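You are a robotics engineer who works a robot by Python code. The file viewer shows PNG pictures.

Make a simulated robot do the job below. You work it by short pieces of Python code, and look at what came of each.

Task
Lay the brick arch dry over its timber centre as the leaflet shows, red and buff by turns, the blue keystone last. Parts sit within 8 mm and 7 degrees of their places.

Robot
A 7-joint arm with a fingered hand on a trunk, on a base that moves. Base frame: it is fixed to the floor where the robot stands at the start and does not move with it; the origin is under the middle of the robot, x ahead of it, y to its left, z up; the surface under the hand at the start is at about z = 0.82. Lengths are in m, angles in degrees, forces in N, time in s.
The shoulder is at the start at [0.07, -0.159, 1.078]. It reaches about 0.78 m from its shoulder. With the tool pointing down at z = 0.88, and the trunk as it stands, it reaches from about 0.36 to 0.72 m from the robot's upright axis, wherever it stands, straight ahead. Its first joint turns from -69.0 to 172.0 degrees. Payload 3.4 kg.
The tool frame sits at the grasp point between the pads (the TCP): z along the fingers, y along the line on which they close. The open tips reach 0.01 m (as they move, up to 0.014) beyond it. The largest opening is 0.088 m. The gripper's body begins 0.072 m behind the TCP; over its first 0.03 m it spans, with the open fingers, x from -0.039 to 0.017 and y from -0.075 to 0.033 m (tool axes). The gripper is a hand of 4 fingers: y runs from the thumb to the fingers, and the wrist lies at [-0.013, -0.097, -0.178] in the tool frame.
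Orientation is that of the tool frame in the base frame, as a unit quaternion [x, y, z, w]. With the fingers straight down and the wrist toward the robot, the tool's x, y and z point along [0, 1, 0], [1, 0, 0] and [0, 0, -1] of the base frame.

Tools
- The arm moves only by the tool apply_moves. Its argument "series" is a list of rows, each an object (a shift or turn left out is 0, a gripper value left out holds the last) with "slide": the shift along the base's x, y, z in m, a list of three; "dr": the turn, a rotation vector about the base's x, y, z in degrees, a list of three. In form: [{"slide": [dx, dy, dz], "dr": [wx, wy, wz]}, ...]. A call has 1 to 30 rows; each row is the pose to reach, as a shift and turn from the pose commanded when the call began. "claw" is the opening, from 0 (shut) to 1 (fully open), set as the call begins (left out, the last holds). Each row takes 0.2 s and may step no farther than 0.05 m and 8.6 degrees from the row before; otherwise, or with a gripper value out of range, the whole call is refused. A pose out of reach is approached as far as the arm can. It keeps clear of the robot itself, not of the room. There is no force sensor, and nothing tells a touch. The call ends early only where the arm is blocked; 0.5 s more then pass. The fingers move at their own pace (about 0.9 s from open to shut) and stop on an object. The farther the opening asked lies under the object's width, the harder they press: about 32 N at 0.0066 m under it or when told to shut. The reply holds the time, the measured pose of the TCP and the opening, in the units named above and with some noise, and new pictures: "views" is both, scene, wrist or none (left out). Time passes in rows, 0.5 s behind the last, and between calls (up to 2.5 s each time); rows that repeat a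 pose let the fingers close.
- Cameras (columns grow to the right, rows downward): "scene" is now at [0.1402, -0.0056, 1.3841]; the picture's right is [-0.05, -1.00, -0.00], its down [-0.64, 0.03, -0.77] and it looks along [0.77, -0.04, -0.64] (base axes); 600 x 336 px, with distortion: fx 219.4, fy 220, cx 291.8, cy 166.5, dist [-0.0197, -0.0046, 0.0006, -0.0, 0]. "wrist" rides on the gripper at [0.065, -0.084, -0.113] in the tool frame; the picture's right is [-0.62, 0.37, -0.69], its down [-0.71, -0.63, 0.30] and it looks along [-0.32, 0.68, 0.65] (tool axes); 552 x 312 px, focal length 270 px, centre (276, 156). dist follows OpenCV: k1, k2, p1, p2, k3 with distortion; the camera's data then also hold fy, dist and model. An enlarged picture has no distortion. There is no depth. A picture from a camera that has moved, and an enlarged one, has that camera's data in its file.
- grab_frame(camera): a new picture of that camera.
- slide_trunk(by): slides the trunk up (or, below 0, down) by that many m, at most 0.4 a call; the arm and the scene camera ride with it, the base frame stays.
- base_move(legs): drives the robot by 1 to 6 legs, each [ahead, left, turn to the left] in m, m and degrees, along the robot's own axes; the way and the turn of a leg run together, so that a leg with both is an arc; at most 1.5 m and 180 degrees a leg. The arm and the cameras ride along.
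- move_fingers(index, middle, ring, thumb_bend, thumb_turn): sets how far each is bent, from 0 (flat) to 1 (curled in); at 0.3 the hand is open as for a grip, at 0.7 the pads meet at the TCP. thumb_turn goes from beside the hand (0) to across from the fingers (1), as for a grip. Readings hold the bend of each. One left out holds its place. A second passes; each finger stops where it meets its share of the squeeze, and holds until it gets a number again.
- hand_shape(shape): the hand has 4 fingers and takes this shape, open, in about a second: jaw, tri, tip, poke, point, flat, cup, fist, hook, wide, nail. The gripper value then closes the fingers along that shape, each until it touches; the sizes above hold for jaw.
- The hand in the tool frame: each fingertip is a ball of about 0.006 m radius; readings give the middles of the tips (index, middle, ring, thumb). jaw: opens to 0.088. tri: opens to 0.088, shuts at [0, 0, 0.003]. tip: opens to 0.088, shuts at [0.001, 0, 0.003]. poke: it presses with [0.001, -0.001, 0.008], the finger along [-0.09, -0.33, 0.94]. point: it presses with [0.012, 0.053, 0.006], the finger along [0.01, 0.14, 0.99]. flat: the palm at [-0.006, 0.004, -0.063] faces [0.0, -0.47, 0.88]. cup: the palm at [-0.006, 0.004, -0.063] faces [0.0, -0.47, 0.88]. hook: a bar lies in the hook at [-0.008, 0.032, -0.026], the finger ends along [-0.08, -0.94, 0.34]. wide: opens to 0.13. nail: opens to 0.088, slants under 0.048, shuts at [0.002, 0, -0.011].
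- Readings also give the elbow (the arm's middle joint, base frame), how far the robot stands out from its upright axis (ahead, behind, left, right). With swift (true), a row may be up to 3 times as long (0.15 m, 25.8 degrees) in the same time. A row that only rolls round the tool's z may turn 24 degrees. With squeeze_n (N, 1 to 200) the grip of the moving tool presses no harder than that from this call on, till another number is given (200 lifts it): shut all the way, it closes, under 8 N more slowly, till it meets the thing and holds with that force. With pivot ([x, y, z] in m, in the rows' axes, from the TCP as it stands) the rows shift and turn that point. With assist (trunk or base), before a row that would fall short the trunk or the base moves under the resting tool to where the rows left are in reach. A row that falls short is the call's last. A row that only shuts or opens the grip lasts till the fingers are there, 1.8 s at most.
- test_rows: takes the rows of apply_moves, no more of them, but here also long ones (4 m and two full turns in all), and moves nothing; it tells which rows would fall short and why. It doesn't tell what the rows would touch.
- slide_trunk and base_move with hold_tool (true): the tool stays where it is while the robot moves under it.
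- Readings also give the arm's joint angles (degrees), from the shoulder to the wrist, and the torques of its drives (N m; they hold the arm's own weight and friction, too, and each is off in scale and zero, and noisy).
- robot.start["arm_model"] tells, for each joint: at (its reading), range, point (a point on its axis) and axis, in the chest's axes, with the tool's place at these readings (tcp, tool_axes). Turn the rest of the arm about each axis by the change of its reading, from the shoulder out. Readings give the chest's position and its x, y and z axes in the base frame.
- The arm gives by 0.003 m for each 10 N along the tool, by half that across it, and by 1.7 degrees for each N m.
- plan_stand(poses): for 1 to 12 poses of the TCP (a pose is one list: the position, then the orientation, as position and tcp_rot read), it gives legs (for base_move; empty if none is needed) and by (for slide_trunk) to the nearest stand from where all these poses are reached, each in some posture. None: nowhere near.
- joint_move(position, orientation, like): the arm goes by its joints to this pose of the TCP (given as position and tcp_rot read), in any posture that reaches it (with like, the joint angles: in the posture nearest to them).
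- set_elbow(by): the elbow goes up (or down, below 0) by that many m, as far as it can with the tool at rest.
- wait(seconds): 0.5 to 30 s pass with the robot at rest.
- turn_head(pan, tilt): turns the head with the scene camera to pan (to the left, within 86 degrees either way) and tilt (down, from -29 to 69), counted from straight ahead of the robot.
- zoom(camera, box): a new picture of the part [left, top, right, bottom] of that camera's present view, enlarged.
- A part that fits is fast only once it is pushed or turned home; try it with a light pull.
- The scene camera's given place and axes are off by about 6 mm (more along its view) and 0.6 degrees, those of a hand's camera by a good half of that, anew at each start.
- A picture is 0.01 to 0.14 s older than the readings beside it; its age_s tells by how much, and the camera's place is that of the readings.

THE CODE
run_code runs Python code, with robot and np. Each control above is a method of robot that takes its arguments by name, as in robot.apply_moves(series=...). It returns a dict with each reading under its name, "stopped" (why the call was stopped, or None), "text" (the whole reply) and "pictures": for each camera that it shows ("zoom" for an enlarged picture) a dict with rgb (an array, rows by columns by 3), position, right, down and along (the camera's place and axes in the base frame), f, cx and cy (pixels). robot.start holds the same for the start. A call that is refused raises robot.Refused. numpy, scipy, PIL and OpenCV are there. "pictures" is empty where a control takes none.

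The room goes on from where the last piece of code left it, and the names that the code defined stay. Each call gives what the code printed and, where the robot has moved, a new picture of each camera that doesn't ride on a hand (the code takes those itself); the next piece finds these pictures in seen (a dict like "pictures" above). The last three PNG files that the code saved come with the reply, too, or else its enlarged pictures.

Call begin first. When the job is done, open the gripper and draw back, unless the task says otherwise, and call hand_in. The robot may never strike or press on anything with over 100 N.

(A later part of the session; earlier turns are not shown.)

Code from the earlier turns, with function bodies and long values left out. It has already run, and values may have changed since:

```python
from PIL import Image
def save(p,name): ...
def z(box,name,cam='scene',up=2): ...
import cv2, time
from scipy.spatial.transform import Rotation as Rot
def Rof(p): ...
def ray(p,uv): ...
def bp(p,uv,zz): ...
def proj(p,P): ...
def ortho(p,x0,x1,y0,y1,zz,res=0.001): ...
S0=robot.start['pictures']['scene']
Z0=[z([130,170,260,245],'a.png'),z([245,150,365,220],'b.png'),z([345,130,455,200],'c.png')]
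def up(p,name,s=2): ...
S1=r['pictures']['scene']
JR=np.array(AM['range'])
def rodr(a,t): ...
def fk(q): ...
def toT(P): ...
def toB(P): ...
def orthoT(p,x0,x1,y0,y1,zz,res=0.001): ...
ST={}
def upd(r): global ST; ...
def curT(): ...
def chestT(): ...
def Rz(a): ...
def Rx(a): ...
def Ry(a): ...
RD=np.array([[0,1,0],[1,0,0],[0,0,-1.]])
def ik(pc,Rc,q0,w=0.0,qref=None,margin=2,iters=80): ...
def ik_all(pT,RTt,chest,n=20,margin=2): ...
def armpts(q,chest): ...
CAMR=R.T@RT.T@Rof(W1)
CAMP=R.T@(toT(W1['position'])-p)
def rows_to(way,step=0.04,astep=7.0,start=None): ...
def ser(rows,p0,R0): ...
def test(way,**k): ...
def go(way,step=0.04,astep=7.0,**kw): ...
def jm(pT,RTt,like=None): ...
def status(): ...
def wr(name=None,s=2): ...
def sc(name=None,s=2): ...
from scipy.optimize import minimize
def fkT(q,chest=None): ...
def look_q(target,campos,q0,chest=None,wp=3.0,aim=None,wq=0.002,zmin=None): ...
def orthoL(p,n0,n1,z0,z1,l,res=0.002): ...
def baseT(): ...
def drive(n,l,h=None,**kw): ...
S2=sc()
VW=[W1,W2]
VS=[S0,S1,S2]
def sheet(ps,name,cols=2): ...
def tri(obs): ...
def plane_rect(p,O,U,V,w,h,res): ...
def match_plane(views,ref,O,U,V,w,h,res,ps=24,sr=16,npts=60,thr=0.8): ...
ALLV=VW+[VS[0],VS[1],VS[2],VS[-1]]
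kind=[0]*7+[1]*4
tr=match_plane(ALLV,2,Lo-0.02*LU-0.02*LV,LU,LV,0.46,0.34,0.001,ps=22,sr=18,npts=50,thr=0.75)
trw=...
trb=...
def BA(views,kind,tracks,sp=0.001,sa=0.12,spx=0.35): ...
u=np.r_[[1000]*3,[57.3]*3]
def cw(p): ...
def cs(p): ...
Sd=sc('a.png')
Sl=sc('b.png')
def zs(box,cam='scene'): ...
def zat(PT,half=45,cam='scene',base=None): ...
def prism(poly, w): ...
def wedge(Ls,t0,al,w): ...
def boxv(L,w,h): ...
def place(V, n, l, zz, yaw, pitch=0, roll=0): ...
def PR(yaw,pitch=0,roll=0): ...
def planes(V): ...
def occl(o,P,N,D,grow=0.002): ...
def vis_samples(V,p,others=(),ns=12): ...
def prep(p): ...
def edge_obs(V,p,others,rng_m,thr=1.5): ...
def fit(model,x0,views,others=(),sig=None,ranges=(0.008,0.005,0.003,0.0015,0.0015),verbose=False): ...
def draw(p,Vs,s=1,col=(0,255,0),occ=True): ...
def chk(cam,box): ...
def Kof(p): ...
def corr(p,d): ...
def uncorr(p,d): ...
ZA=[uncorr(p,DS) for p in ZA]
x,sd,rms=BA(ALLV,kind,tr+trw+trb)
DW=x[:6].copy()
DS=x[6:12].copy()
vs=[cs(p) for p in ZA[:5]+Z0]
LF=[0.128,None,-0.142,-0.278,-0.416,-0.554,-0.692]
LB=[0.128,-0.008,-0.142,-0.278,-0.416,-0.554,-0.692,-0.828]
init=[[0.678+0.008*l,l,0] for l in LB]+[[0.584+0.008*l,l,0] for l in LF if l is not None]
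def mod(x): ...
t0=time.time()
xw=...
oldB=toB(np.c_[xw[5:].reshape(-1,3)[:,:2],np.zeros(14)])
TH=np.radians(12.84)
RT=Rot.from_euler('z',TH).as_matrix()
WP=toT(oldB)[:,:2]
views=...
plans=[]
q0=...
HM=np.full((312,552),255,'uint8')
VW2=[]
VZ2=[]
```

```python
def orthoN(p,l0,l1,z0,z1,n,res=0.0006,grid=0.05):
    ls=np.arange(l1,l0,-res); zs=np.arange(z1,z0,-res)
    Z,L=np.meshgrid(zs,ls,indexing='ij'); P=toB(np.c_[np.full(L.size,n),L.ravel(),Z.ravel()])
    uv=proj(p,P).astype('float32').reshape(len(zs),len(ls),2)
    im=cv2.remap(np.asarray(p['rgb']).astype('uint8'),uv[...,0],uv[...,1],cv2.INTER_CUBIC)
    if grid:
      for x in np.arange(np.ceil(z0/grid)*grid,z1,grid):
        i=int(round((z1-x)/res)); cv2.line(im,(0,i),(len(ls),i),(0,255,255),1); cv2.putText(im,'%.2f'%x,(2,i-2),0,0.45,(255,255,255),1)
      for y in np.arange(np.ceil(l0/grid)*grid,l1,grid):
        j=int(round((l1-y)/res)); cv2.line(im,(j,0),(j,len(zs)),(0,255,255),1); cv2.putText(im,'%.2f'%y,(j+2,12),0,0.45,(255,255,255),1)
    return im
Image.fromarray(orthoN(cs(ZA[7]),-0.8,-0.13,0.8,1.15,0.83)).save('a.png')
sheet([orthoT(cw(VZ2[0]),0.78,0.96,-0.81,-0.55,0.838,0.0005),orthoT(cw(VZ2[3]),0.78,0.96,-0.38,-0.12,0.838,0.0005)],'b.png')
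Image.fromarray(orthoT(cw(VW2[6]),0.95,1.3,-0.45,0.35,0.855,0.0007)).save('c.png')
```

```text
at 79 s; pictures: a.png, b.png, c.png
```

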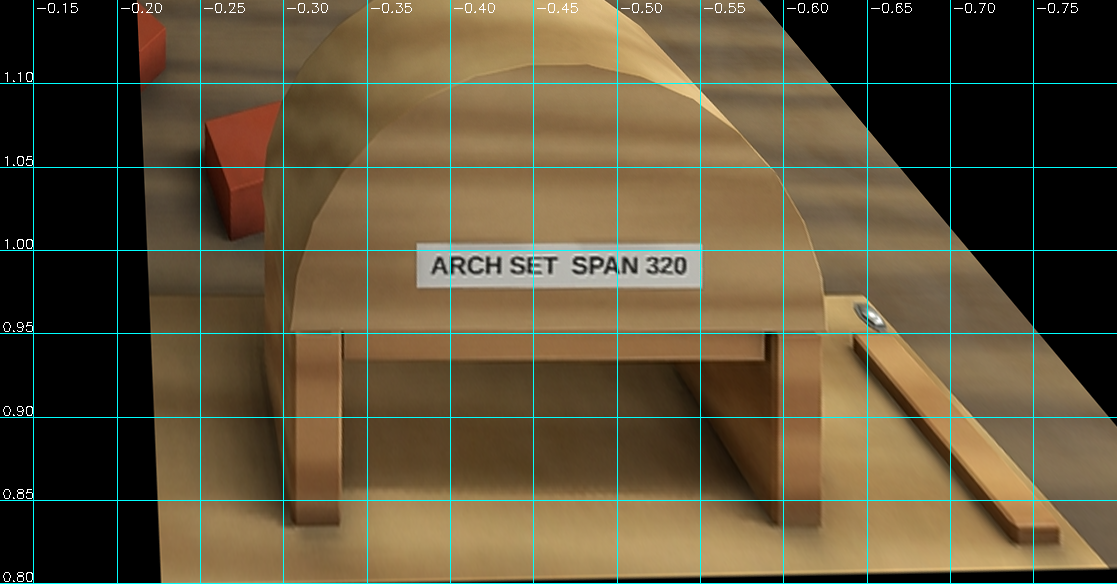

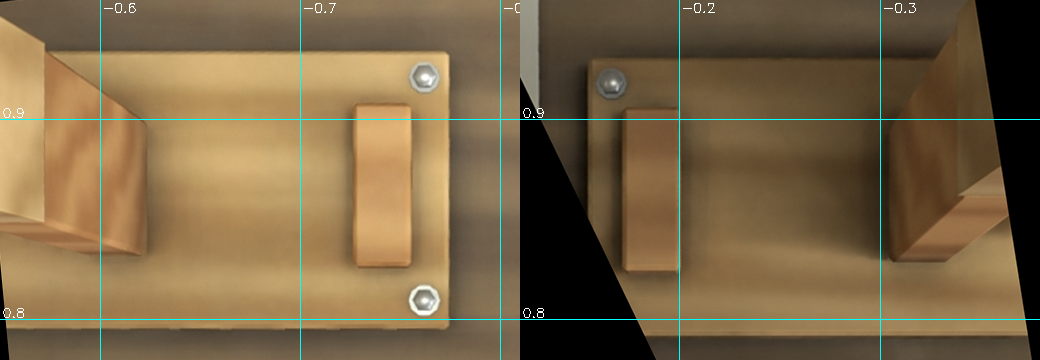

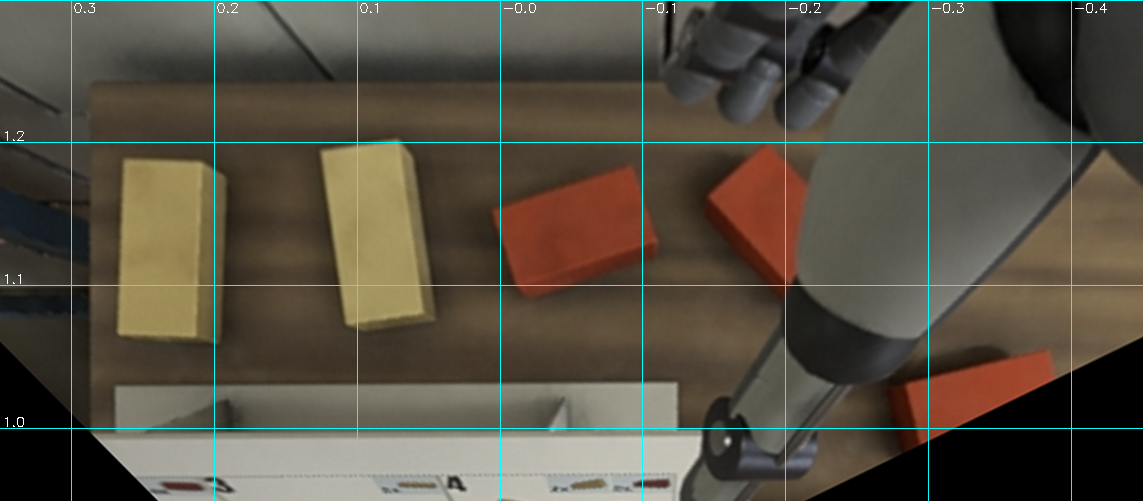

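```python
_TOP={}
def topo(N):
    if N not in _TOP:
        F=[tuple(range(N)),tuple(range(2*N-1,N-1,-1))]+[(i,i+N,(i+1)%N+N,(i+1)%N) for i in range(N)]; E={}
        for fi,f in enumerate(F):
            for i in range(len(f)): E.setdefault(tuple(sorted((f[i],f[(i+1)%len(f)]))),[]).append(fi)
        _TOP[N]=(F,np.array(list(E.keys())),np.array(list(E.values())),np.array([(f[0],f[len(f)//4],f[len(f)//2],f[3*len(f)//4]) for f in F]))
    return _TOP[N]
def planes(V):
    q=topo(len(V)//2)[3]; n=np.cross(V[q[:,2]]-V[q[:,0]],V[q[:,3]]-V[q[:,1]]); n/=np.linalg.norm(n,axis=1,keepdims=True)
    n*=np.sign((n*(V[q[:,0]]-V.mean(0))).sum(1))[:,None]; return n,(n*V[q[:,0]]).sum(1)
def vis_samples(V,p,others=(),ns=None,sp=0.005):
    o=toT(p['position']); N,D=planes(V); fv=(N@o-D)/np.linalg.norm(V.mean(0)-o); _,E,EF,_=topo(len(V)//2); S=[]
    for (a,b),fs in zip(E,EF):
        v=fv[fs]; L=np.linalg.norm(V[a]-V[b])
        if v.max()>0.04 and not (v.min()>0 and N[fs[0]]@N[fs[1]]>0.9) and not (-0.02<v.min()<0.04):
            for t in np.linspace(0.12,0.88,int(np.clip(L/sp,3,30))): S.append((a,b,t))
    if not S: return np.zeros(0,int),np.zeros(0,int),np.zeros((0,1))
    S=np.array(S,float); a=S[:,0].astype(int);b=S[:,1].astype(int);t=S[:,2:3]; P=V[a]*(1-t)+V[b]*t
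    Pc=(toB(P)-p['position'])@Rof(p); H,W=p['rgb'].shape[:2]; ok=Pc[:,2]>0.03
    uu=Pc[:,0]/Pc[:,2]*p['f']+p['cx']; vv=Pc[:,1]/Pc[:,2]*p['f']+p['cy']; ok&=(uu>-20)&(uu<W+20)&(vv>-20)&(vv<H+20)
    if ok.any():
        for No,Do in others: ok&=~occl(o,P,No,Do,0.001)
    return a[ok],b[ok],t[ok]
def fit2(model,x0,views,others=(),sig=None,ranges=(0.006,0.004,0.002,0.0015),cal=False,posesig=(0.001,0.12),nit=4):
    """views: dicts with 'kind' (0 wrist,1 scene) and 'grp'"""
    global DW,DS
    x0=np.array(x0,float); nx=len(x0); oth=[planes(o) for o in others]
    grps=sorted({p['grp'] for p in views}); gi=[grps.index(p['grp']) for p in views]; ng=len(grps)
    y=np.r_[x0,DW,DS,np.zeros(6*ng)]; y0=y.copy()
    if cal: y0[nx:nx+12]=0
    sg=np.r_[np.full(nx,1e3) if sig is None else sig,np.r_[[0.0035]*3,[0.006]*3,[0.006]*3,[0.011]*3] if cal else np.full(12,1e-6),np.tile(np.r_[[posesig[0]]*3,[np.radians(posesig[1])]*3],ng)]
    def M(x):
        Vs=model(x); return Vs if isinstance(Vs,list) else [Vs]
    for p in views: prep(p)
    def cams(y): return [corr(p,y[nx+6*p['kind']:nx+6*p['kind']+6]+y[nx+12+6*g:nx+18+6*g]) for p,g in zip(views,gi)]
    for rg in ranges:
        Vs=M(y[:nx]); pl=[planes(V) for V in Vs]; off=np.cumsum([0]+[len(V) for V in Vs]); cv=cams(y); O=[]
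        for k,p in enumerate(cv):
            for j,V in enumerate(Vs):
                ob=edge_obs(V,p,oth+pl[:j]+pl[j+1:],rg)
                if ob is None or len(ob[0])==0: continue
                a,b,t,uv,nr,ppm,w=ob; Rp=Rof(p); r1=ray(p,uv)@Rp; r2=ray(p,uv+np.c_[-nr[:,1],nr[:,0]])@Rp; m=np.cross(r1,r2); m/=np.linalg.norm(m,axis=1,keepdims=True)
                O.append(np.c_[np.full(len(a),k),a+off[j],b+off[j],t,m,w*min(1,ppm/1000+0.2),np.full(len(a),j)])
        O=np.vstack(O); k=O[:,0].astype(int);a=O[:,1].astype(int);b=O[:,2].astype(int);t=O[:,3:4];m=O[:,4:7];w=O[:,7]
        for it in range(nit):
            cv=cams(y); CR=np.array([RT.T@Rof(p) for p in cv]); CP=np.array([toT(p['position']) for p in cv])
            mw=np.einsum('nij,nj->ni',CR[k],m)
            def PP(x): V=np.vstack(M(x)); return V[a]*(1-t)+V[b]*t
            P=PP(y[:nx]); e=((P-CP[k])*mw).sum(1); J=np.zeros((len(e),len(y)))
            for i in range(nx):
                d=np.zeros(nx); d[i]=1e-5; J[:,i]=((PP(y[:nx]+d)-P)*mw).sum(1)/1e-5
            Pc=np.einsum('nji,nj->ni',CR[k],P-CP[k]); Jc=np.c_[-m,np.cross(m,Pc)]
            kk=np.array([p['kind'] for p in views])[k]; gg=np.array(gi)[k]; ii=np.arange(len(e))
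            for c in range(6): J[ii,nx+6*kk+c]=Jc[:,c]; J[ii,nx+12+6*gg+c]=Jc[:,c]
            s=rg*0.3; ww=w*w/(1+(e/s)**2)/max(s,0.0008)**2/6
            H=J.T@(J*ww[:,None])+np.diag(1/sg**2); g=J.T@(ww*e)+(y-y0)/sg**2; y=y-np.linalg.solve(H,g)
    fit2.sd=np.sqrt(np.diag(np.linalg.inv(H))); fit2.y=y; fit2.cams=cams(y); fit2.med=np.median(np.abs(e)); fit2.n=len(e); fit2.inl=np.mean(np.abs(e)<0.0006)
    if cal: DW=y[nx:nx+6].copy(); DS=y[nx+6:nx+12].copy()
    return y[:nx]
def tag(p,kind,grp):
    p=dict(p.get('raw',p)); p['kind']=kind; p['grp']=grp; return p
def centre_model(n,l,zt,yaw,BL,BW,BH,so,sl,sw,sh,lo,lt,ld,zs_,R,cd):
    def pl(V,du,zz): return place(V+[du,0,0],n,l,zz,yaw)
    out=[pl(boxv(BL,BW,BH),0,zt)]
    for s in(-1,1):
        out.append(pl(boxv(sl,sw,sh),s*(so+sl/2),zt+BH)); out.append(pl(boxv(lt,ld,zs_-zt-BH),s*(lo-lt/2),zt+BH))
    an=np.radians(np.arange(16)*12); out.append(pl(prism(np.c_[np.cos(an),np.sin(an)]*R,cd),0,zs_)); return out
names='n l zt yaw BL BW BH so sl sw sh lo lt ld zs R cd Ls t0 w nB nF l0 pitch yawrow Lk lk PL PW PH IL IH'.split()
g0=[0.863,-0.465,0.822,0,0.62,0.138,0.016,0.263,0.027,0.08,0.012,0.158,0.028,0.064,0.951,0.16,0.068, 0.1009,0.033,0.055,0.6807,0.5863,0.1323,0.1341,0, 0.122,-0.012, 0.1,0.055,0.045,0.122,0.028]
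loose0=[[0.635,0.26,90],[1.14,-0.045,17],[1.14,-0.195,-48],[1.015,-0.335,13],[1.127,0.24,90],[1.137,0.09,99]]
LEAF=prism([[0.839,0.825],[0.992,1.084],[0.996,1.081],[0.845,0.825]],0.42)[:,[0,1,2]]+[0,0.084,0]
def allmod(x):
    d=dict(zip(names,x)); out=centre_model(*x[:17]); Wd=wedge(d['Ls'],d['t0'],6,d['w']); zt=d['zt']; sy=-np.tan(np.radians(d['yawrow']))
    for i in range(8):
        l=d['l0']-i*d['pitch']; out.append(place(Wd,d['nB']+sy*(l+0.3),l,zt,d['yawrow']))
    for i in range(7):
        l=d['l0']-i*d['pitch'] if i!=1 else d['lk']; out.append(place(Wd if i!=1 else wedge(d['Lk'],d['t0'],6,d['w']),d['nF']+sy*(l+0.3),l,zt,d['yawrow']))
    for i,(n,l,yw) in enumerate(np.reshape(x[len(names):],(-1,3))):
        out.append(place(boxv(d['PL'],d['PW'],d['PH']) if i<4 else boxv(d['IL'],d['PW'],d['IH']),n,l,zt,yw))
    return out
for w in VW: w['mask']=HM
CV=[tag(p,0,i) for i,p in enumerate(VW)]+[tag(p,0,10+i) for i,p in enumerate(VW2)]+[tag(p,0,10+i) for i,p in enumerate(VZ2)]+[tag(p,1,30) for p in ZA]+[tag(p,1,31) for p in Z0+[S0]]+[tag(VS[1],1,32),tag(Sl,1,33)]
t0=time.time(); xg=fit2(allmod,np.r_[g0,np.ravel(loose0)],CV,others=[LEAF],cal=True,ranges=(0.007,0.004,0.0025,0.0015)); print(time.time()-t0,fit2.med,fit2.n,fit2.inl)
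print({k:round(v,4) for k,v in zip(names,xg)}); print(xg[len(names):].reshape(-1,3)); print(DW*u,DS*u); print(fit2.sd[:4],fit2.sd[len(xg):len(xg)+12]*np.r_[u,u]); print((fit2.y[len(xg)+12:].reshape(-1,6)*u).round(2))
ims=[draw(p,allmod(xg)) for p in fit2.cams]
sheet([ims[i] for i in (14,15,17,19,20,11,21,26,27,28)],'a.png')
```

```text
9.238669872283936 0.00035406943944444463 22504 0.6447298258087452
{'n': np.float64(0.8626), 'l': np.float64(-0.4642), 'zt': np.float64(0.8208), 'yaw': np.float64(0.063), 'BL': np.float64(0.6192), 'BW': np.float64(0.1399), 'BH': np.float64(0.0156), 'so': np.float64(0.2639), 'sl': np.float64(0.0272), 'sw': np.float64(0.0779), 'sh': np.float64(0.0131), 'lo': np.float64(0.1571), 'lt': np.float64(0.0265), 'ld': np.float64(0.0676), 'zs': np.float64(0.9566), 'R': np.float64(0.1602), 'cd': np.float64(0.0681), 'Ls': np.float64(0.102), 't0': np.float64(0.0327), 'w': np.float64(0.0557), 'nB': np.float64(0.6828), 'nF': np.float64(0.5879), 'l0': np.float64(0.1327), 'pitch': np.float64(0.1348), 'yawrow': np.float64(0.0515), 'Lk': np.float64(0.1214), 'lk': np.float64(-0.012), 'PL': np.float64(0.1018), 'PW': np.float64(0.0559), 'PH': np.float64(0.0421), 'IL': np.float64(0.1246), 'IH': np.float64(0.0288)}
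[[  0.6366   0.2578  89.1493]
 [  1.1393  -0.0544  18.0347]
 [  1.1411  -0.2015 -47.5204]
 [  1.0151  -0.34    13.5458]
 [  1.1273   0.2414  87.853 ]
 [  1.1387   0.0905  98.1683]]
[ 1.7005  1.0655  0.4186  0.0687 -0.2373 -0.2779] [ 2.2691  6.0229 -0.1661  0.1495  0.0538  0.0826]
[0.0009 0.0007 0.0012 0.0564] [0.7965 0.8426 1.1002 0.0602 0.0584 0.0616 0.9073 1.0339 1.3109 0.0782 0.0721 0.0722]
[[ 0.45  0.04  0.08  0.    0.06 -0.02]
 [-0.07 -0.51 -0.06  0.07 -0.02  0.04]
 [ 0.03  0.42  0.49 -0.06  0.03 -0.05]
 [-0.12  0.04  0.4   0.04  0.02 -0.04]
 [-0.7   0.22  0.32 -0.02 -0.1  -0.02]
 [ 0.08 -0.2   0.15 -0.    0.01  0.04]
 [ 0.26 -0.25  0.03  0.01 -0.02  0.  ]
 [ 0.17  0.65 -0.7  -0.06 -0.03 -0.06]
 [-0.22 -0.51 -0.47  0.05 -0.06  0.  ]
 [-0.02  0.07 -0.1   0.02  0.01  0.01]
 [-0.07  0.21  0.32 -0.   -0.01 -0.02]
 [ 0.26 -0.09 -0.3  -0.01  0.04  0.08]
 [-0.35 -0.   -0.09 -0.02 -0.02 -0.03]
 [ 0.45  0.   -0.06 -0.01  0.05  0.03]
 [ 0.24 -0.09  0.14  0.05 -0.01 -0.  ]
 [-0.16  0.07 -0.55 -0.02  0.03 -0.02]
 [-0.08  0.11  0.08 -0.04  0.    0.01]
 [ 0.06  0.07  0.32  0.01 -0.02  0.02]]
at 79 s; pictures: a.png
```

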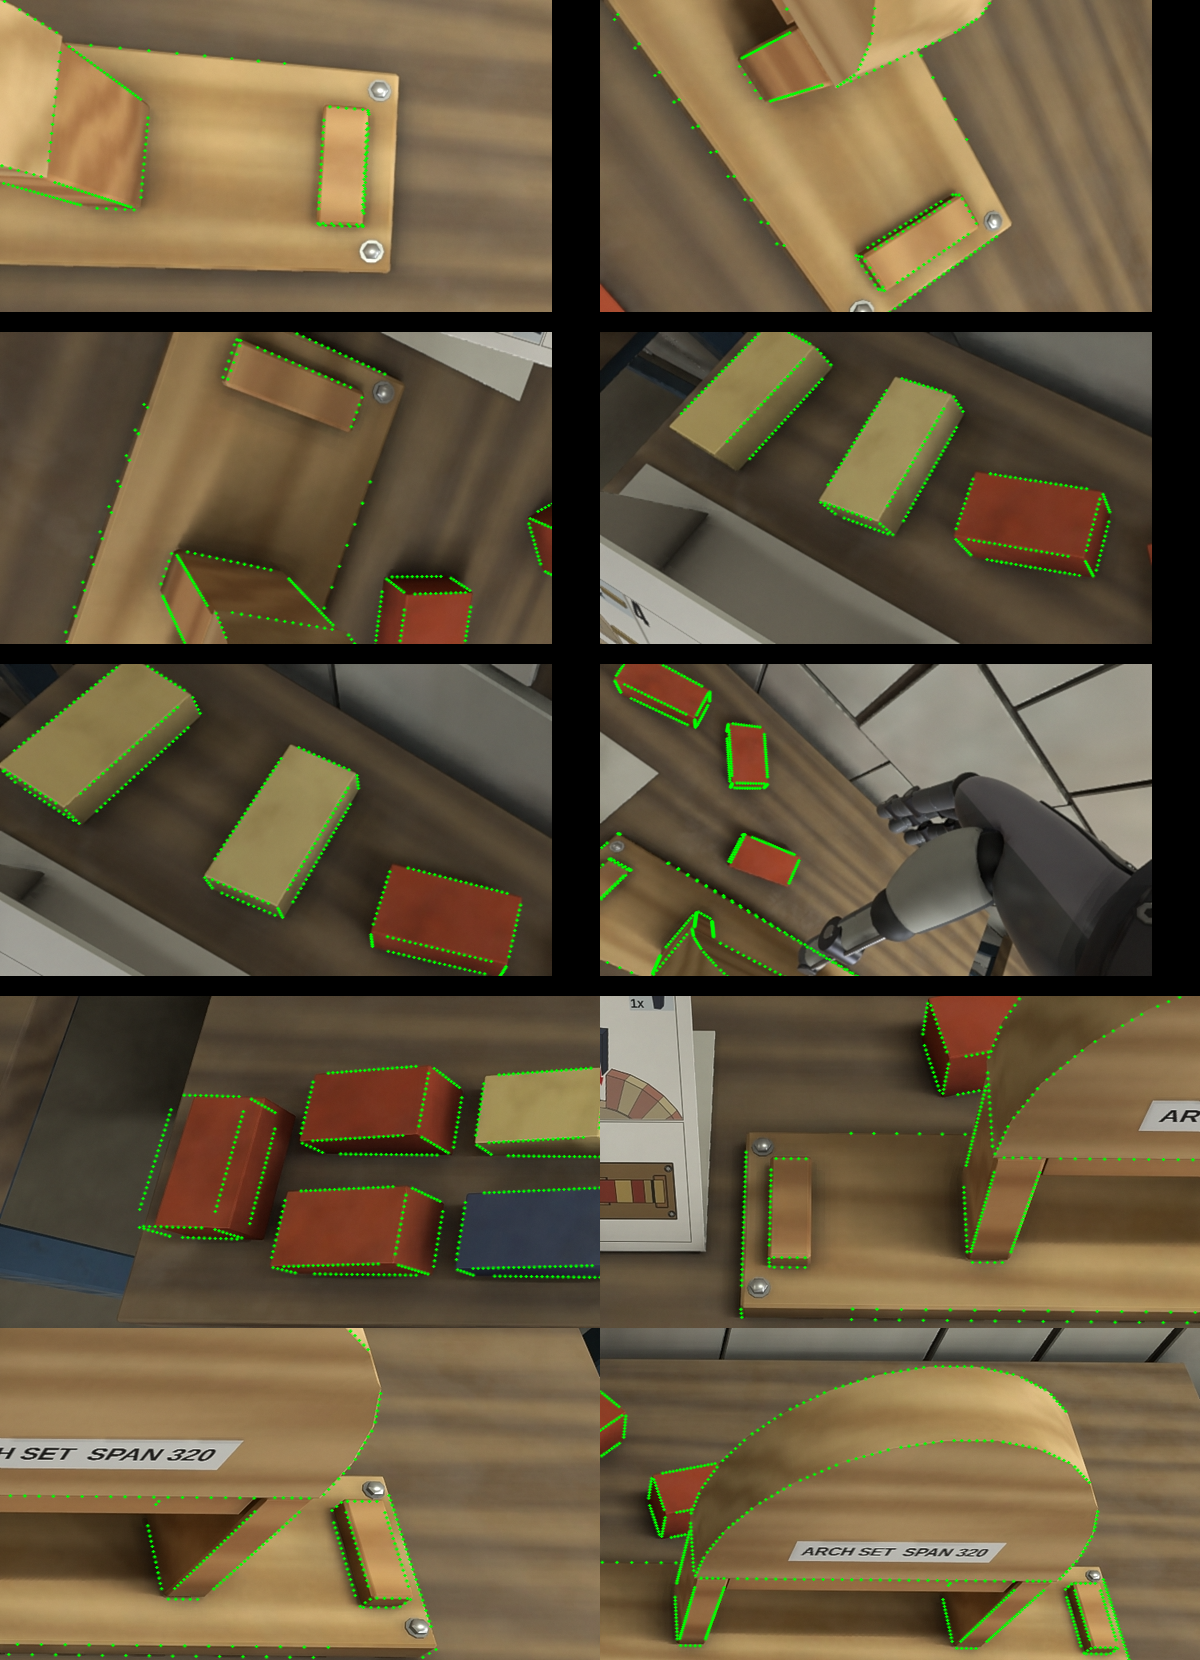

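```python
x1=xg.copy(); x1[len(names):len(names)+3]=[0.635,0.243,90]; x1[names.index('PH')]=0.045
xg=fit2(allmod,x1,CV,others=[LEAF],cal=True,ranges=(0.005,0.003,0.002,0.0012)); print(fit2.med,fit2.n,fit2.inl)
print({k:round(float(v),4) for k,v in zip(names,xg)}); print(xg[len(names):].reshape(-1,3)); print(DW*u,DS*u)
ims=[draw(fit2.cams[i],allmod(xg),s=2) for i in (21,19,28)]
for im,nm in zip(ims,'abc'): Image.fromarray(im).save(nm+'.png')
```

```text
0.000346385277491805 22724 0.6491814821334272
{'n': 0.8627, 'l': -0.4643, 'zt': 0.8208, 'yaw': 0.0642, 'BL': 0.6193, 'BW': 0.1399, 'BH': 0.0156, 'so': 0.2638, 'sl': 0.0274, 'sw': 0.0778, 'sh': 0.0133, 'lo': 0.1571, 'lt': 0.0264, 'ld': 0.0676, 'zs': 0.9566, 'R': 0.1602, 'cd': 0.0681, 'Ls': 0.102, 't0': 0.0327, 'w': 0.0557, 'nB': 0.6829, 'nF': 0.588, 'l0': 0.1327, 'pitch': 0.1349, 'yawrow': 0.0529, 'Lk': 0.1217, 'lk': -0.0121, 'PL': 0.1017, 'PW': 0.0558, 'PH': 0.0422, 'IL': 0.1245, 'IH': 0.0289}
[[  0.6364   0.2435  89.0647]
 [  1.1392  -0.0545  18.0459]
 [  1.1411  -0.2016 -47.4826]
 [  1.0152  -0.34    13.5665]
 [  1.1273   0.2413  87.8602]
 [  1.1387   0.0904  98.1677]]
[ 1.7567  1.0302  0.4644  0.0653 -0.2355 -0.2819] [ 2.3479  6.0319 -0.2406  0.1507  0.0522  0.0808]
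at 79 s; pictures: a.png, b.png, c.png
```

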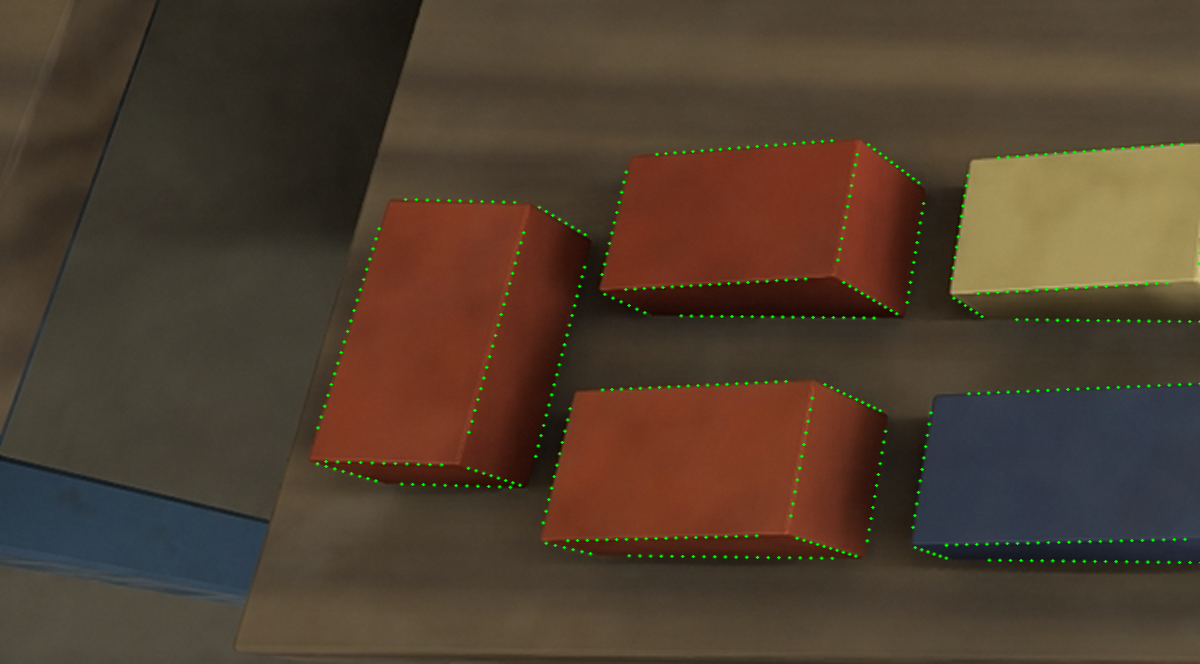

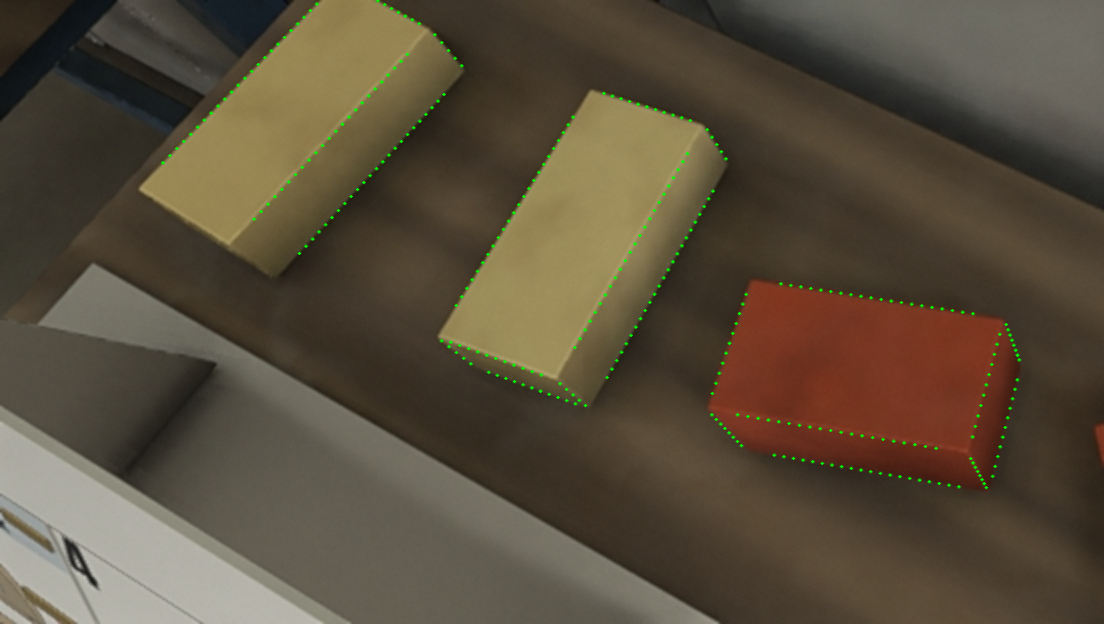

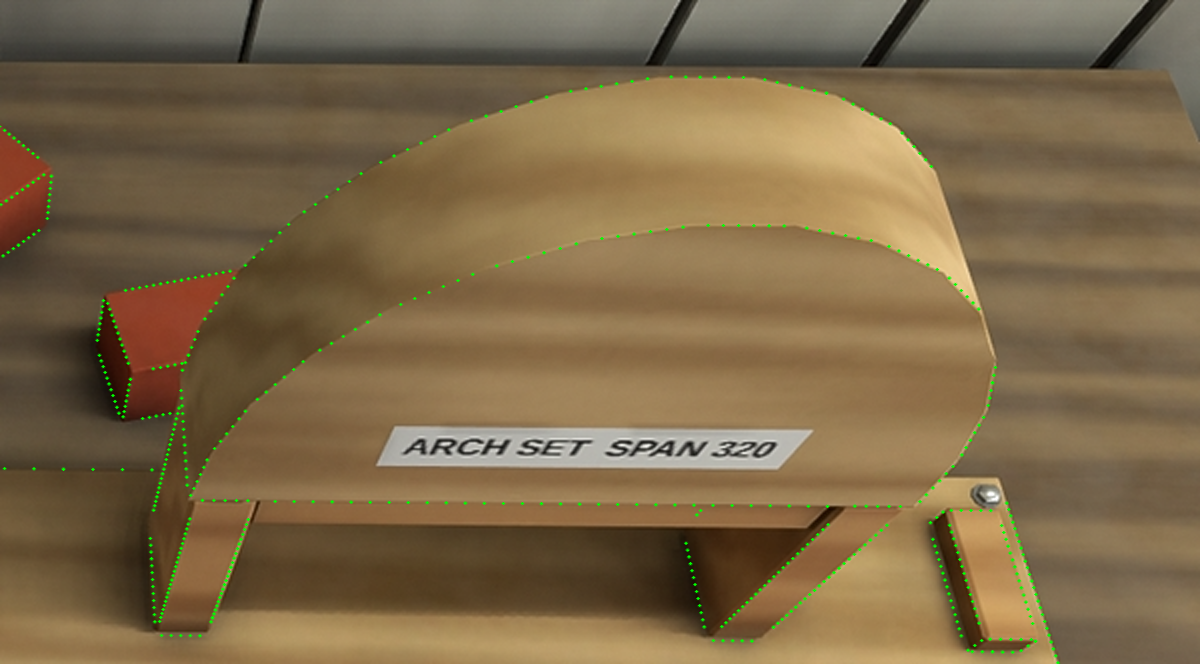

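```python
G=dict(zip(names,[float(v) for v in xg])); LO=xg[len(names):].reshape(-1,3).copy()
upd(robot.turn_head(pan=0,tilt=30))
tR=Rz(90)@Rx(0)@RD; tR=Ry(25)@tR; tp=np.array([0.86,-0.25,1.25])
print(tR); print(test([(tp,tR)]))
for q in ik_all(tp,tR,chestT(),8): print(q.round(0))
```

```text
[[-0.9063  0.     -0.4226]
 [ 0.      1.      0.    ]
 [ 0.4226 -0.     -0.9063]]
every row is in reach
fingertips at the last pose, as now bent (base frame): [[0.878, -0.008, 1.25], [0.889, -0.004, 1.244], [0.903, -0.001, 1.241], [0.904, -0.103, 1.249]]
[126.  31.  71.  77. 162.  86. 143.]
[127.  31.  71.  77. 162.  86. 143.]
[103.  31. 107.  77. 137.  96. 159.]
[110.  32.  97.  77. 144.  93. 155.]
[126.  31.  71.  77. 162.  86. 143.]
at 80 s; pictures: scene
```

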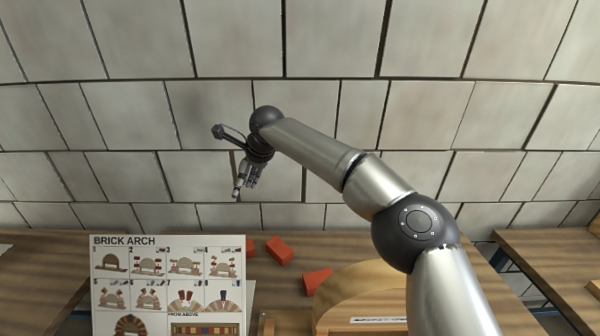

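```python
tR=Ry(30)@Rz(90)@RD; tp=np.array([0.90,-0.22,1.26])
go([(tp,tR)]); status()
def orthoTool(p,xoff=0.0,res=0.0005,y0=-0.16,y1=0.1,z0=-0.24,z1=0.04,axis='x'):
    P0,R0=curT(); ys=np.arange(y0,y1,res); zs_=np.arange(z0,z1,res); Z,Y=np.meshgrid(zs_,ys,indexing='ij')
    L=np.c_[np.full(Y.size,xoff),Y.ravel(),Z.ravel()] if axis=='x' else np.c_[Y.ravel(),np.full(Y.size,xoff),Z.ravel()]
    uv=proj(p,toB(L@R0.T+P0)).astype('float32').reshape(len(zs_),len(ys),2)
    im=cv2.remap(np.asarray(p['rgb']).astype('uint8'),uv[...,0],uv[...,1],cv2.INTER_CUBIC)
    for x in np.arange(np.ceil(z0/0.02)*0.02,z1,0.02):
        i=int(round((x-z0)/res)); cv2.line(im,(0,i),(len(ys),i),(0,160,160),1); cv2.putText(im,'%.0f'%(x*1000),(2,i-2),0,0.4,(255,0,0),1)
    for y in np.arange(np.ceil(y0/0.02)*0.02,y1,0.02):
        j=int(round((y-y0)/res)); cv2.line(im,(j,0),(j,len(zs_)),(0,160,160),1); cv2.putText(im,'%.0f'%(y*1000),(j+2,12),0,0.4,(255,0,0),1)
    return im
def hold(n=1,**kw): return upd(robot.apply_moves(series=[{'slide':[0,0,0]}]*n,**kw))
p0,R0=curT(); ctr=p0+R0@[0,-0.03,-0.09]
h1=zat(ctr,160); i1=orthoTool(h1)
hold(1,claw=0.056/0.088); print(ST['fingertips'],ST['finger_gap'],ST['bend']); h2=zat(ctr,160); i2=orthoTool(h2)
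h3=zat(p0+R0@[0,0,-0.04],80)
sheet([i1,i2],'a.png'); Image.fromarray(orthoTool(h3,res=0.0002,y0=-0.1,y1=0.08,z0=-0.12,z1=0.03)).save('b.png')
```

```text
tcp [ 0.8997 -0.2211  1.2581] rotvec vs RD [23.3 23.2 87.9] gap 0.0876 q [107.7, 18.1, 99.4, 54.7, -37.4, -100.7, -27.0] chest [ 0.4415 -0.2485  1.2094] hd 0.1 elbow [ 0.7716 -0.4681  1.2957]
[[0.0054, 0.0332, 0.0037], [-0.0088, 0.0347, 0.0034], [-0.0225, 0.0351, 0.0001], [0.0, -0.0342, 0.0027]] 0.0576 [0.45, 0.45, 0.44, 0.44, 0.99]
at 85 s; pictures: scene, a.png, b.png
```

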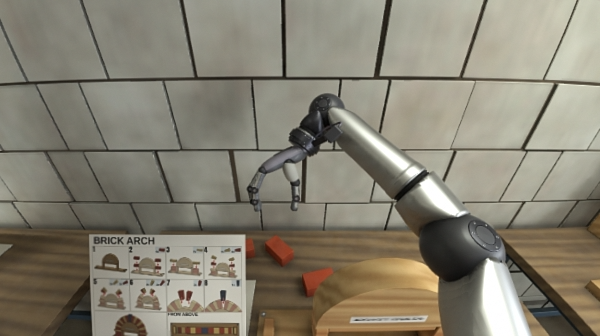

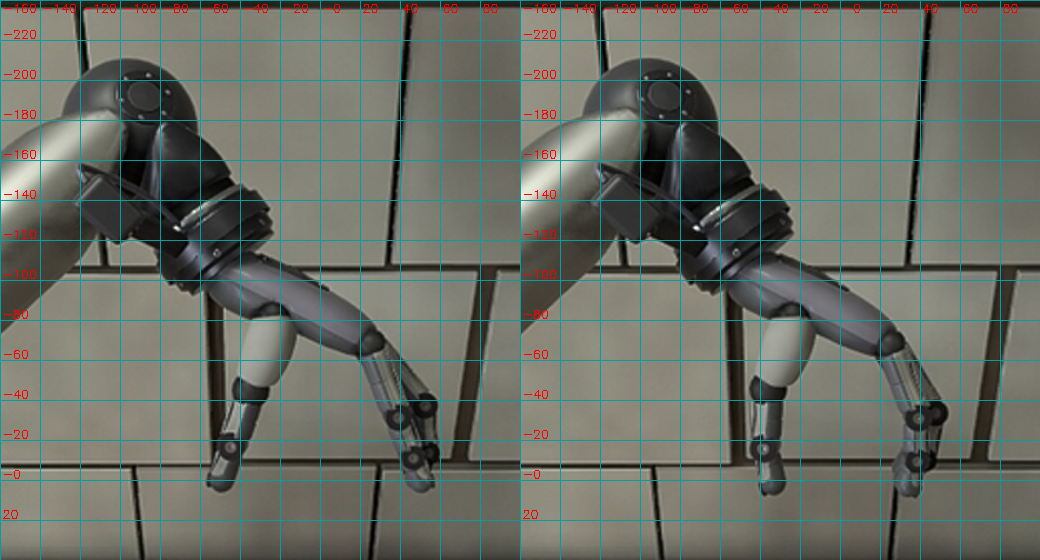

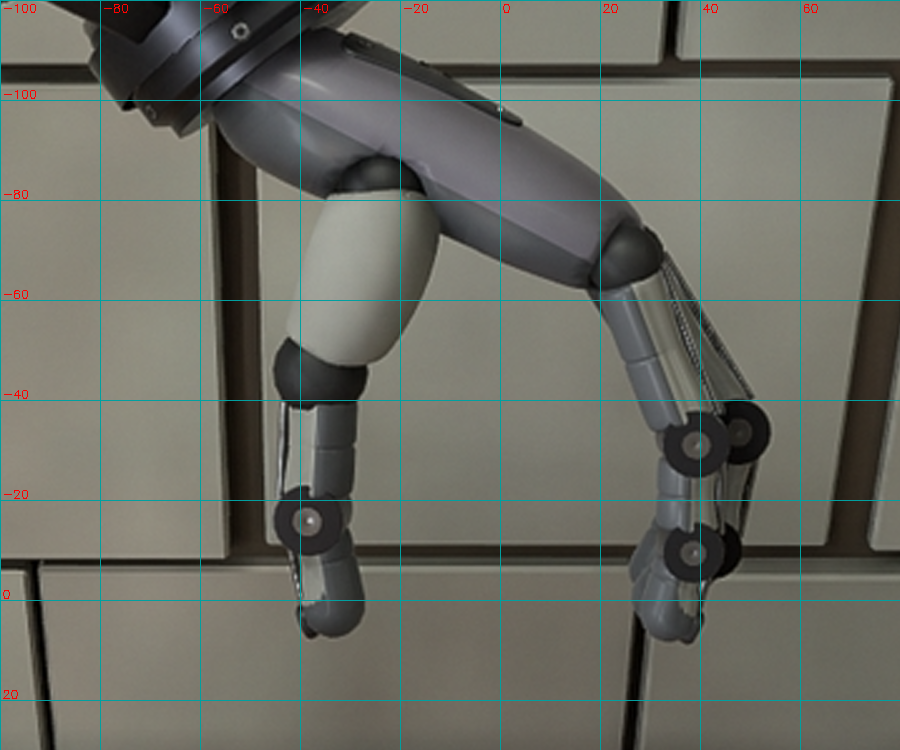

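```python
c=lambda p: cw(p)
print('TR',tri([(c(VW[0]),(175.5,81.5)),(c(VW[1]),(205,180.5)),(c(VW[2]),(279,166)),(c(VW[3]),(844-552,192)),(c(VW[6]),(162,666-624)),(c(VW2[3]),(336,1038-936)),(c(VW2[5]),(128,506-312))]))
print('BR',tri([(c(VW[0]),(81,167)),(c(VW[1]),(180,307)),(c(VW[2]),(187,255)),(c(VW[3]),(687-552,202)),(c(VW[4]),(139,389-312)),(c(VW[6]),(194,789-624))]))
print('TL',tri([(cs(S1),(163.5,131.7)),(cs(S2),(133,168.7)),(c(VW[6]),(59,659-624)),(cs(Sd),(108,32)),(cs(Sl),(376.5,51))]))
print('feet',toT(bp(cs(S0),[[215,324],[403,262]],0)))
print('corner',toT(bp(cs(ZA[0]),[[118,324]],0.8208)), toT(bp(cs(Sd),[[120,228],[554,232],[82,227]],0.8208)))
Image.fromarray(orthoT(cs(S1),0.4,0.9,-0.1,0.9,0.0,0.001)).save('a.png')
Image.fromarray(orthoT(cs(Sl),0.4,1.3,0.0,1.4,0.8208,0.0014)).save('b.png')
Image.fromarray(orthoT(cs(S0),0.4,1.3,-1.2,0.9,0.0,0.002)).save('c.png')
```

```text
TR (array([ 0.9941, -0.1264,  1.0827]), [0.3, 1.6, 0.5, 0.5, 1.3, 1.2, 3.4])
BR (array([ 0.8429, -0.1273,  0.8277]), [0.1, 1.9, 0.7, 0.7, 0.8, 0.3])
TL (array([0.9907, 0.2921, 1.0823]), [0.4, 0.3, 1.3, 0.3, 0.4])
feet [[ 0.5781  0.2583  0.    ]
 [ 0.5928 -0.9215  0.    ]]
corner [[0.5229 0.3105 0.8208]] [[ 0.522   0.3069  0.8208]
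 [ 0.5221 -0.9773  0.8208]
 [ 0.5219  0.4246  0.8208]]
at 85 s; pictures: a.png, b.png, c.png
```

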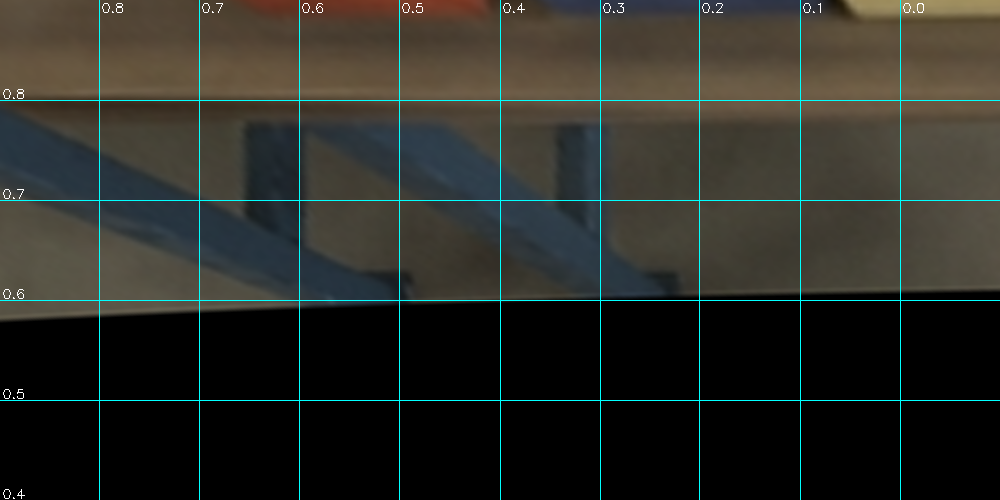

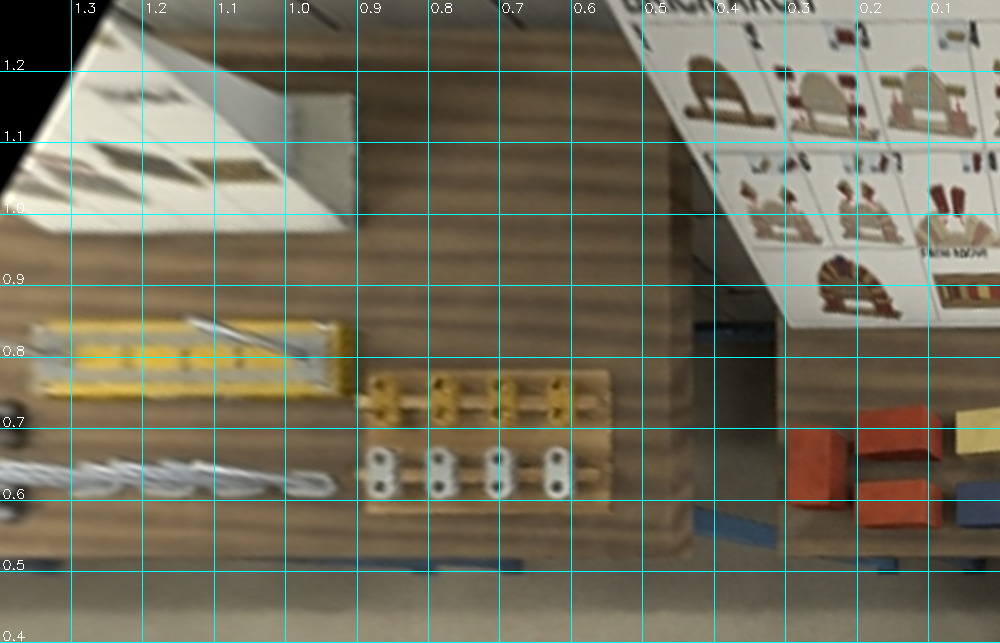

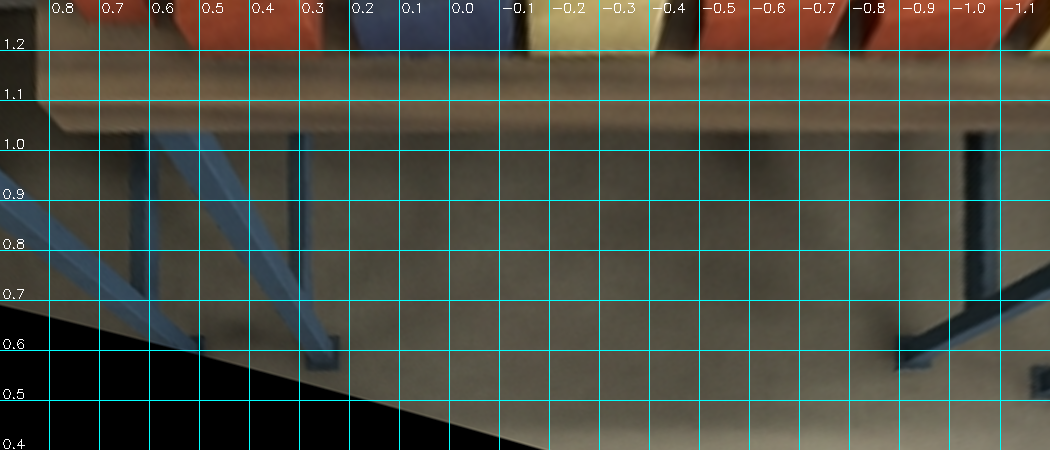

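```python
ZT=0.8205
def obox(c,half,R=np.eye(3)): return (np.array(c,float),np.array(half,float),R)
def sdbox(P,b):
    q=np.abs((P-b[0])@b[2])-b[1]; return np.linalg.norm(np.maximum(q,0),axis=1)+np.minimum(q.max(1),0)
Rl=Ry(30.5)
OBS={'leaf':obox(np.array([0.918,0.083,0.955])+Rl@[0.003,0,0],[0.003,0.2105,0.149],Rl),
     'gus1':obox([0.965,-0.045,0.90],[0.055,0.003,0.085]),'gus2':obox([0.965,0.21,0.90],[0.055,0.003,0.085]),
     'table':obox([0.885,-0.335,ZT-0.02],[0.363,0.644,0.02]),'wall':obox([1.40,0,1],[0.1,3,1]),
     'ntab':obox([0.885,1.05,ZT],[0.363,0.625,0.045]),'npins':obox([0.72,1.2,0.88],[0.14,0.33,0.06]),'nleaf':obox([1.07,1.12,0.95],[0.1,0.22,0.14]),
     'legs':obox([G['n'],G['l'],0.89],[0.034,0.158,0.07]),'board':obox([G['n'],G['l'],0.83],[0.07,0.31,0.01])}
def sdcentre(P):
    r=np.hypot(P[:,1]-G['l'],np.maximum(P[:,2]-G['zs'],0))-0.1602; d=np.abs(P[:,0]-G['n'])-0.034
    return np.hypot(np.maximum(r,0),np.maximum(d,0))+np.minimum(np.maximum(r,d),0)
AX7=np.array([0,0.6015,0.7989]); WR=np.array([-0.013,-0.097,-0.178])
def hand_sph(gap=0.08):
    S=[list(WR)+[0.035]]+[list(WR+AX7*t)+[0.034] for t in(0.03,0.055,0.075)]
    S.append(list(CAMP-0.014*CAMR[:,2])+[0.026]); S.append(list((CAMP+WR+AX7*0.07)/2)+[0.018])
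    for x_ in(0.003,-0.011,-0.025):
        for y_,z_,r_ in((-0.04,-0.097,0.016),(-0.015,-0.088,0.015),(0.005,-0.08,0.013),(0.024,-0.069,0.009)): S.append([x_,y_,z_,r_])
    h=gap/2+0.006; k=h-0.034
    for x_ in(0.005,-0.009,-0.023):
        S+= [[x_,h,0.003,0.006],[x_,0.04+0.65*k,-0.012,0.008],[x_,0.043+0.1*k,-0.033,0.010],[x_,0.034,-0.05,0.007]]
    S+=[[0,-h,0.002,0.006],[0,-0.038-0.55*k,-0.016,0.008],[0,-0.037-0.3*k,-0.031,0.007],[0,-0.036,-0.046,0.009],[0,-0.028,-0.066,0.013]]
    return np.array(S)
def arm_sph(q,chest,gap=0.08,hand=True):
    cp,cR=chest; p,R,pts,axs=fk(q); P=pts@cR.T+cp; p=cR@p+cp; R=cR@R; S=[]
    for t in np.linspace(0,1,5): S.append(list(P[2]+(P[3]-P[2])*t)+[0.046+0.006*(t==1)])
    S.append(list(P[1])+[0.055]); S.append(list((P[3]+P[4])/2)+[0.04])
    for t in np.linspace(0,0.9,13): S.append(list(P[4]+(P[5]-P[4])*t)+[0.037-0.011*t])
    S=np.array(S)
    if hand: H=hand_sph(gap); S=np.vstack([S,np.c_[H[:,:3]@R.T+p,H[:,3]]])
    return S
def clear(S,extra={},skip=()):
    out={k:sdbox(S[:,:3],b)-S[:,3] for k,b in {**OBS,**extra}.items() if k not in skip}; out['centre']=sdcentre(S[:,:3])-S[:,3]; return out
def mkchest(n,l,h,zz): return np.array([n,l,zz]),Rz(h)
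LEGS=[obox([0.594,l_,0],[0.034,0.034,1]) for l_ in(0.255,0.521,-0.923)]+[obox([0.9,l_,0],[0.3,0.02,1]) for l_ in(0.255,0.521,-0.923)]+[obox([0.54,-1.17,0],[0.034,0.034,1])]
def base_clear(n,l,h):
    R=Rz(h); col=np.array([[x_,y_,0] for x_ in(-0.19,-0.054) for y_ in(-0.11,0.11)])@R.T+[n,l,0]
    pts=[[x_,y_,0,0.095] for x_ in(-0.165,0.165) for y_ in(-0.165,0.165)]+[[a,b,0,0.06] for t in np.linspace(-0.16,0.16,9) for a,b in((t,0.165),(t,-0.165),(0.165,t))]
    pts=np.array(pts); P=pts[:,:3]@R.T+[n,l,0]
    return 0.522-col[:,0].max(), min((sdbox(P,b)-pts[:,3]).min() for b in LEGS)
def grasp_pose(n,l,yaw,zc,du,tilt,flip,tx=0,xoff=0.003):
    # tilt>0: hand leans toward +u of the brick
    Rb=PR(yaw); y=Rb[:,1]*(-1 if flip else 1); zt_=-(np.cos(np.radians(tilt))*Rb[:,2]+np.sin(np.radians(tilt))*Rb[:,0])
    R=np.c_[np.cross(y,zt_),y,zt_]@Rx(tx); c=np.array([n,l,zc])+du*Rb[:,0]
    return c-R@[-xoff,0,0.003],R
def opt_reach(part,zc,flip,b0,q0,dur=0.02,tmax=35,txmax=8,colm=0.02,extra={},lb=(-0.7,1.2)):
    def un(v): return v[:7]*50,(v[7],v[8],v[9]*100,v[10]),v[11]*0.1,v[12]*50,v[13]*50,v[14]*0.1
    def eq(v):
        q,b,du,ti,tx,m=un(v); p,R=fkT(q,mkchest(*b)); pg,Rg=grasp_pose(*part,zc,du,ti,flip,tx)
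        return np.r_[(p-pg)*10,Rot.from_matrix(R@Rg.T).as_rotvec()]
    def iq(v):
        q,b,du,ti,tx,m=un(v); S=arm_sph(q,mkchest(*b)); c=clear(S,extra); bc=base_clear(*b[:3])
        return 10*np.r_[np.concatenate([c[k]-m for k in c if k not in('table','ntab')]),c['table'][:26]-0.02,c['ntab']-0.01,bc[0]-colm,bc[1]-0.015]
    bd=[((a+4)/50,(b-4)/50) for a,b in JR]; bd[3]=(14/50,140/50); bd+=[(0,0.7),lb,(-0.9,0.9),(1.06,1.21),(-dur*10,dur*10),(-tmax/50,tmax/50),(-txmax/50,txmax/50),(-1,0.5)]
    v0=np.r_[np.array(q0)/50,b0[0],b0[1],b0[2]/100,b0[3],0,0,0,0]
    s=minimize(lambda v:-v[14]+0.02*(v[11]**2+v[12]**2+v[13]**2),v0,method='SLSQP',bounds=bd,constraints=[{'type':'eq','fun':eq},{'type':'ineq','fun':iq}],options={'maxiter':60,'ftol':1e-5})
    q,b,du,ti,tx,m=un(s.x); return dict(ok=np.abs(eq(s.x)).max()<2e-3 and iq(s.x).min()>-5e-3,q=q.round(0),b=np.round(b,3),du=round(du,4),tilt=round(ti,1),tx=round(tx,1),m=round(m,4))
t0=time.time()
for nm,part,flip,b0,q0 in [('I1 R',LO[5],False,(0.55,-0.06,0,1.2),[100,10,40,30,-30,-60,30]),('I1 R',LO[5],False,(0.5,-0.2,30,1.2),[80,30,80,30,-60,-60,30]),('I0 L',LO[4],True,(0.55,0.85,0,1.15),[80,20,-40,30,30,-60,100]),('I0 L',LO[4],True,(0.5,0.85,-30,1.15),[80,20,0,30,0,-60,60]),('I0 R',LO[4],False,(0.55,-0.06,0,1.2),[100,-10,0,30,0,-60,30]),('I1 L',LO[5],True,(0.55,0.85,0,1.15),[80,20,-40,30,30,-60,100])]:
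    print(nm,opt_reach(part,ZT+0.017,flip,b0,q0),round(time.time()-t0))
```

```text
I1 R {'ok': np.True_, 'q': array([ 79.,  20.,  96.,  41., -84., -40., -73.]), 'b': array([ 0.411, -0.088, 21.091,  1.088]), 'du': np.float64(-0.0127), 'tilt': np.float64(-33.9), 'tx': np.float64(5.4), 'm': np.float64(-0.0303)} 1
I1 R {'ok': np.True_, 'q': array([ 74.,  26., 111.,  53., -78., -54., -70.]), 'b': array([ 0.512, -0.103, 21.39 ,  1.06 ]), 'du': np.float64(0.02), 'tilt': np.float64(-18.6), 'tx': np.float64(-8.0), 'm': np.float64(0.0253)} 1
I0 L {'ok': np.True_, 'q': array([ 77.,  33., -50.,  19.,  19., -46.,  77.]), 'b': array([0.537, 0.793, 9.544, 1.163]), 'du': np.float64(-0.0069), 'tilt': np.float64(-5.4), 'tx': np.float64(-4.8), 'm': np.float64(0.05)} 2
I0 L {'ok': np.True_, 'q': array([ 86.,  32., -78.,  14.,  49., -63.,  63.]), 'b': array([0.541, 0.794, 7.351, 1.06 ]), 'du': np.float64(-0.0017), 'tilt': np.float64(-1.3), 'tx': np.float64(-0.7), 'm': np.float64(0.05)} 4
I0 R {'ok': np.True_, 'q': array([  78.,   31.,   -3.,   20.,   54.,  -32., -115.]), 'b': array([ 0.334,  0.103, 46.953,  1.21 ]), 'du': np.float64(-0.02), 'tilt': np.float64(-29.3), 'tx': np.float64(8.0), 'm': np.float64(-0.0248)} 6
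I1 L {'ok': np.False_, 'q': array([ 87.,  55., -18.,  14.,  22., -17.,  43.]), 'b': array([0.542, 0.784, 7.312, 1.06 ]), 'du': np.float64(-0.02), 'tilt': np.float64(-35.0), 'tx': np.float64(-8.0), 'm': np.float64(-0.0302)} 7
at 85 s; pictures: none, as the robot has not moved
```

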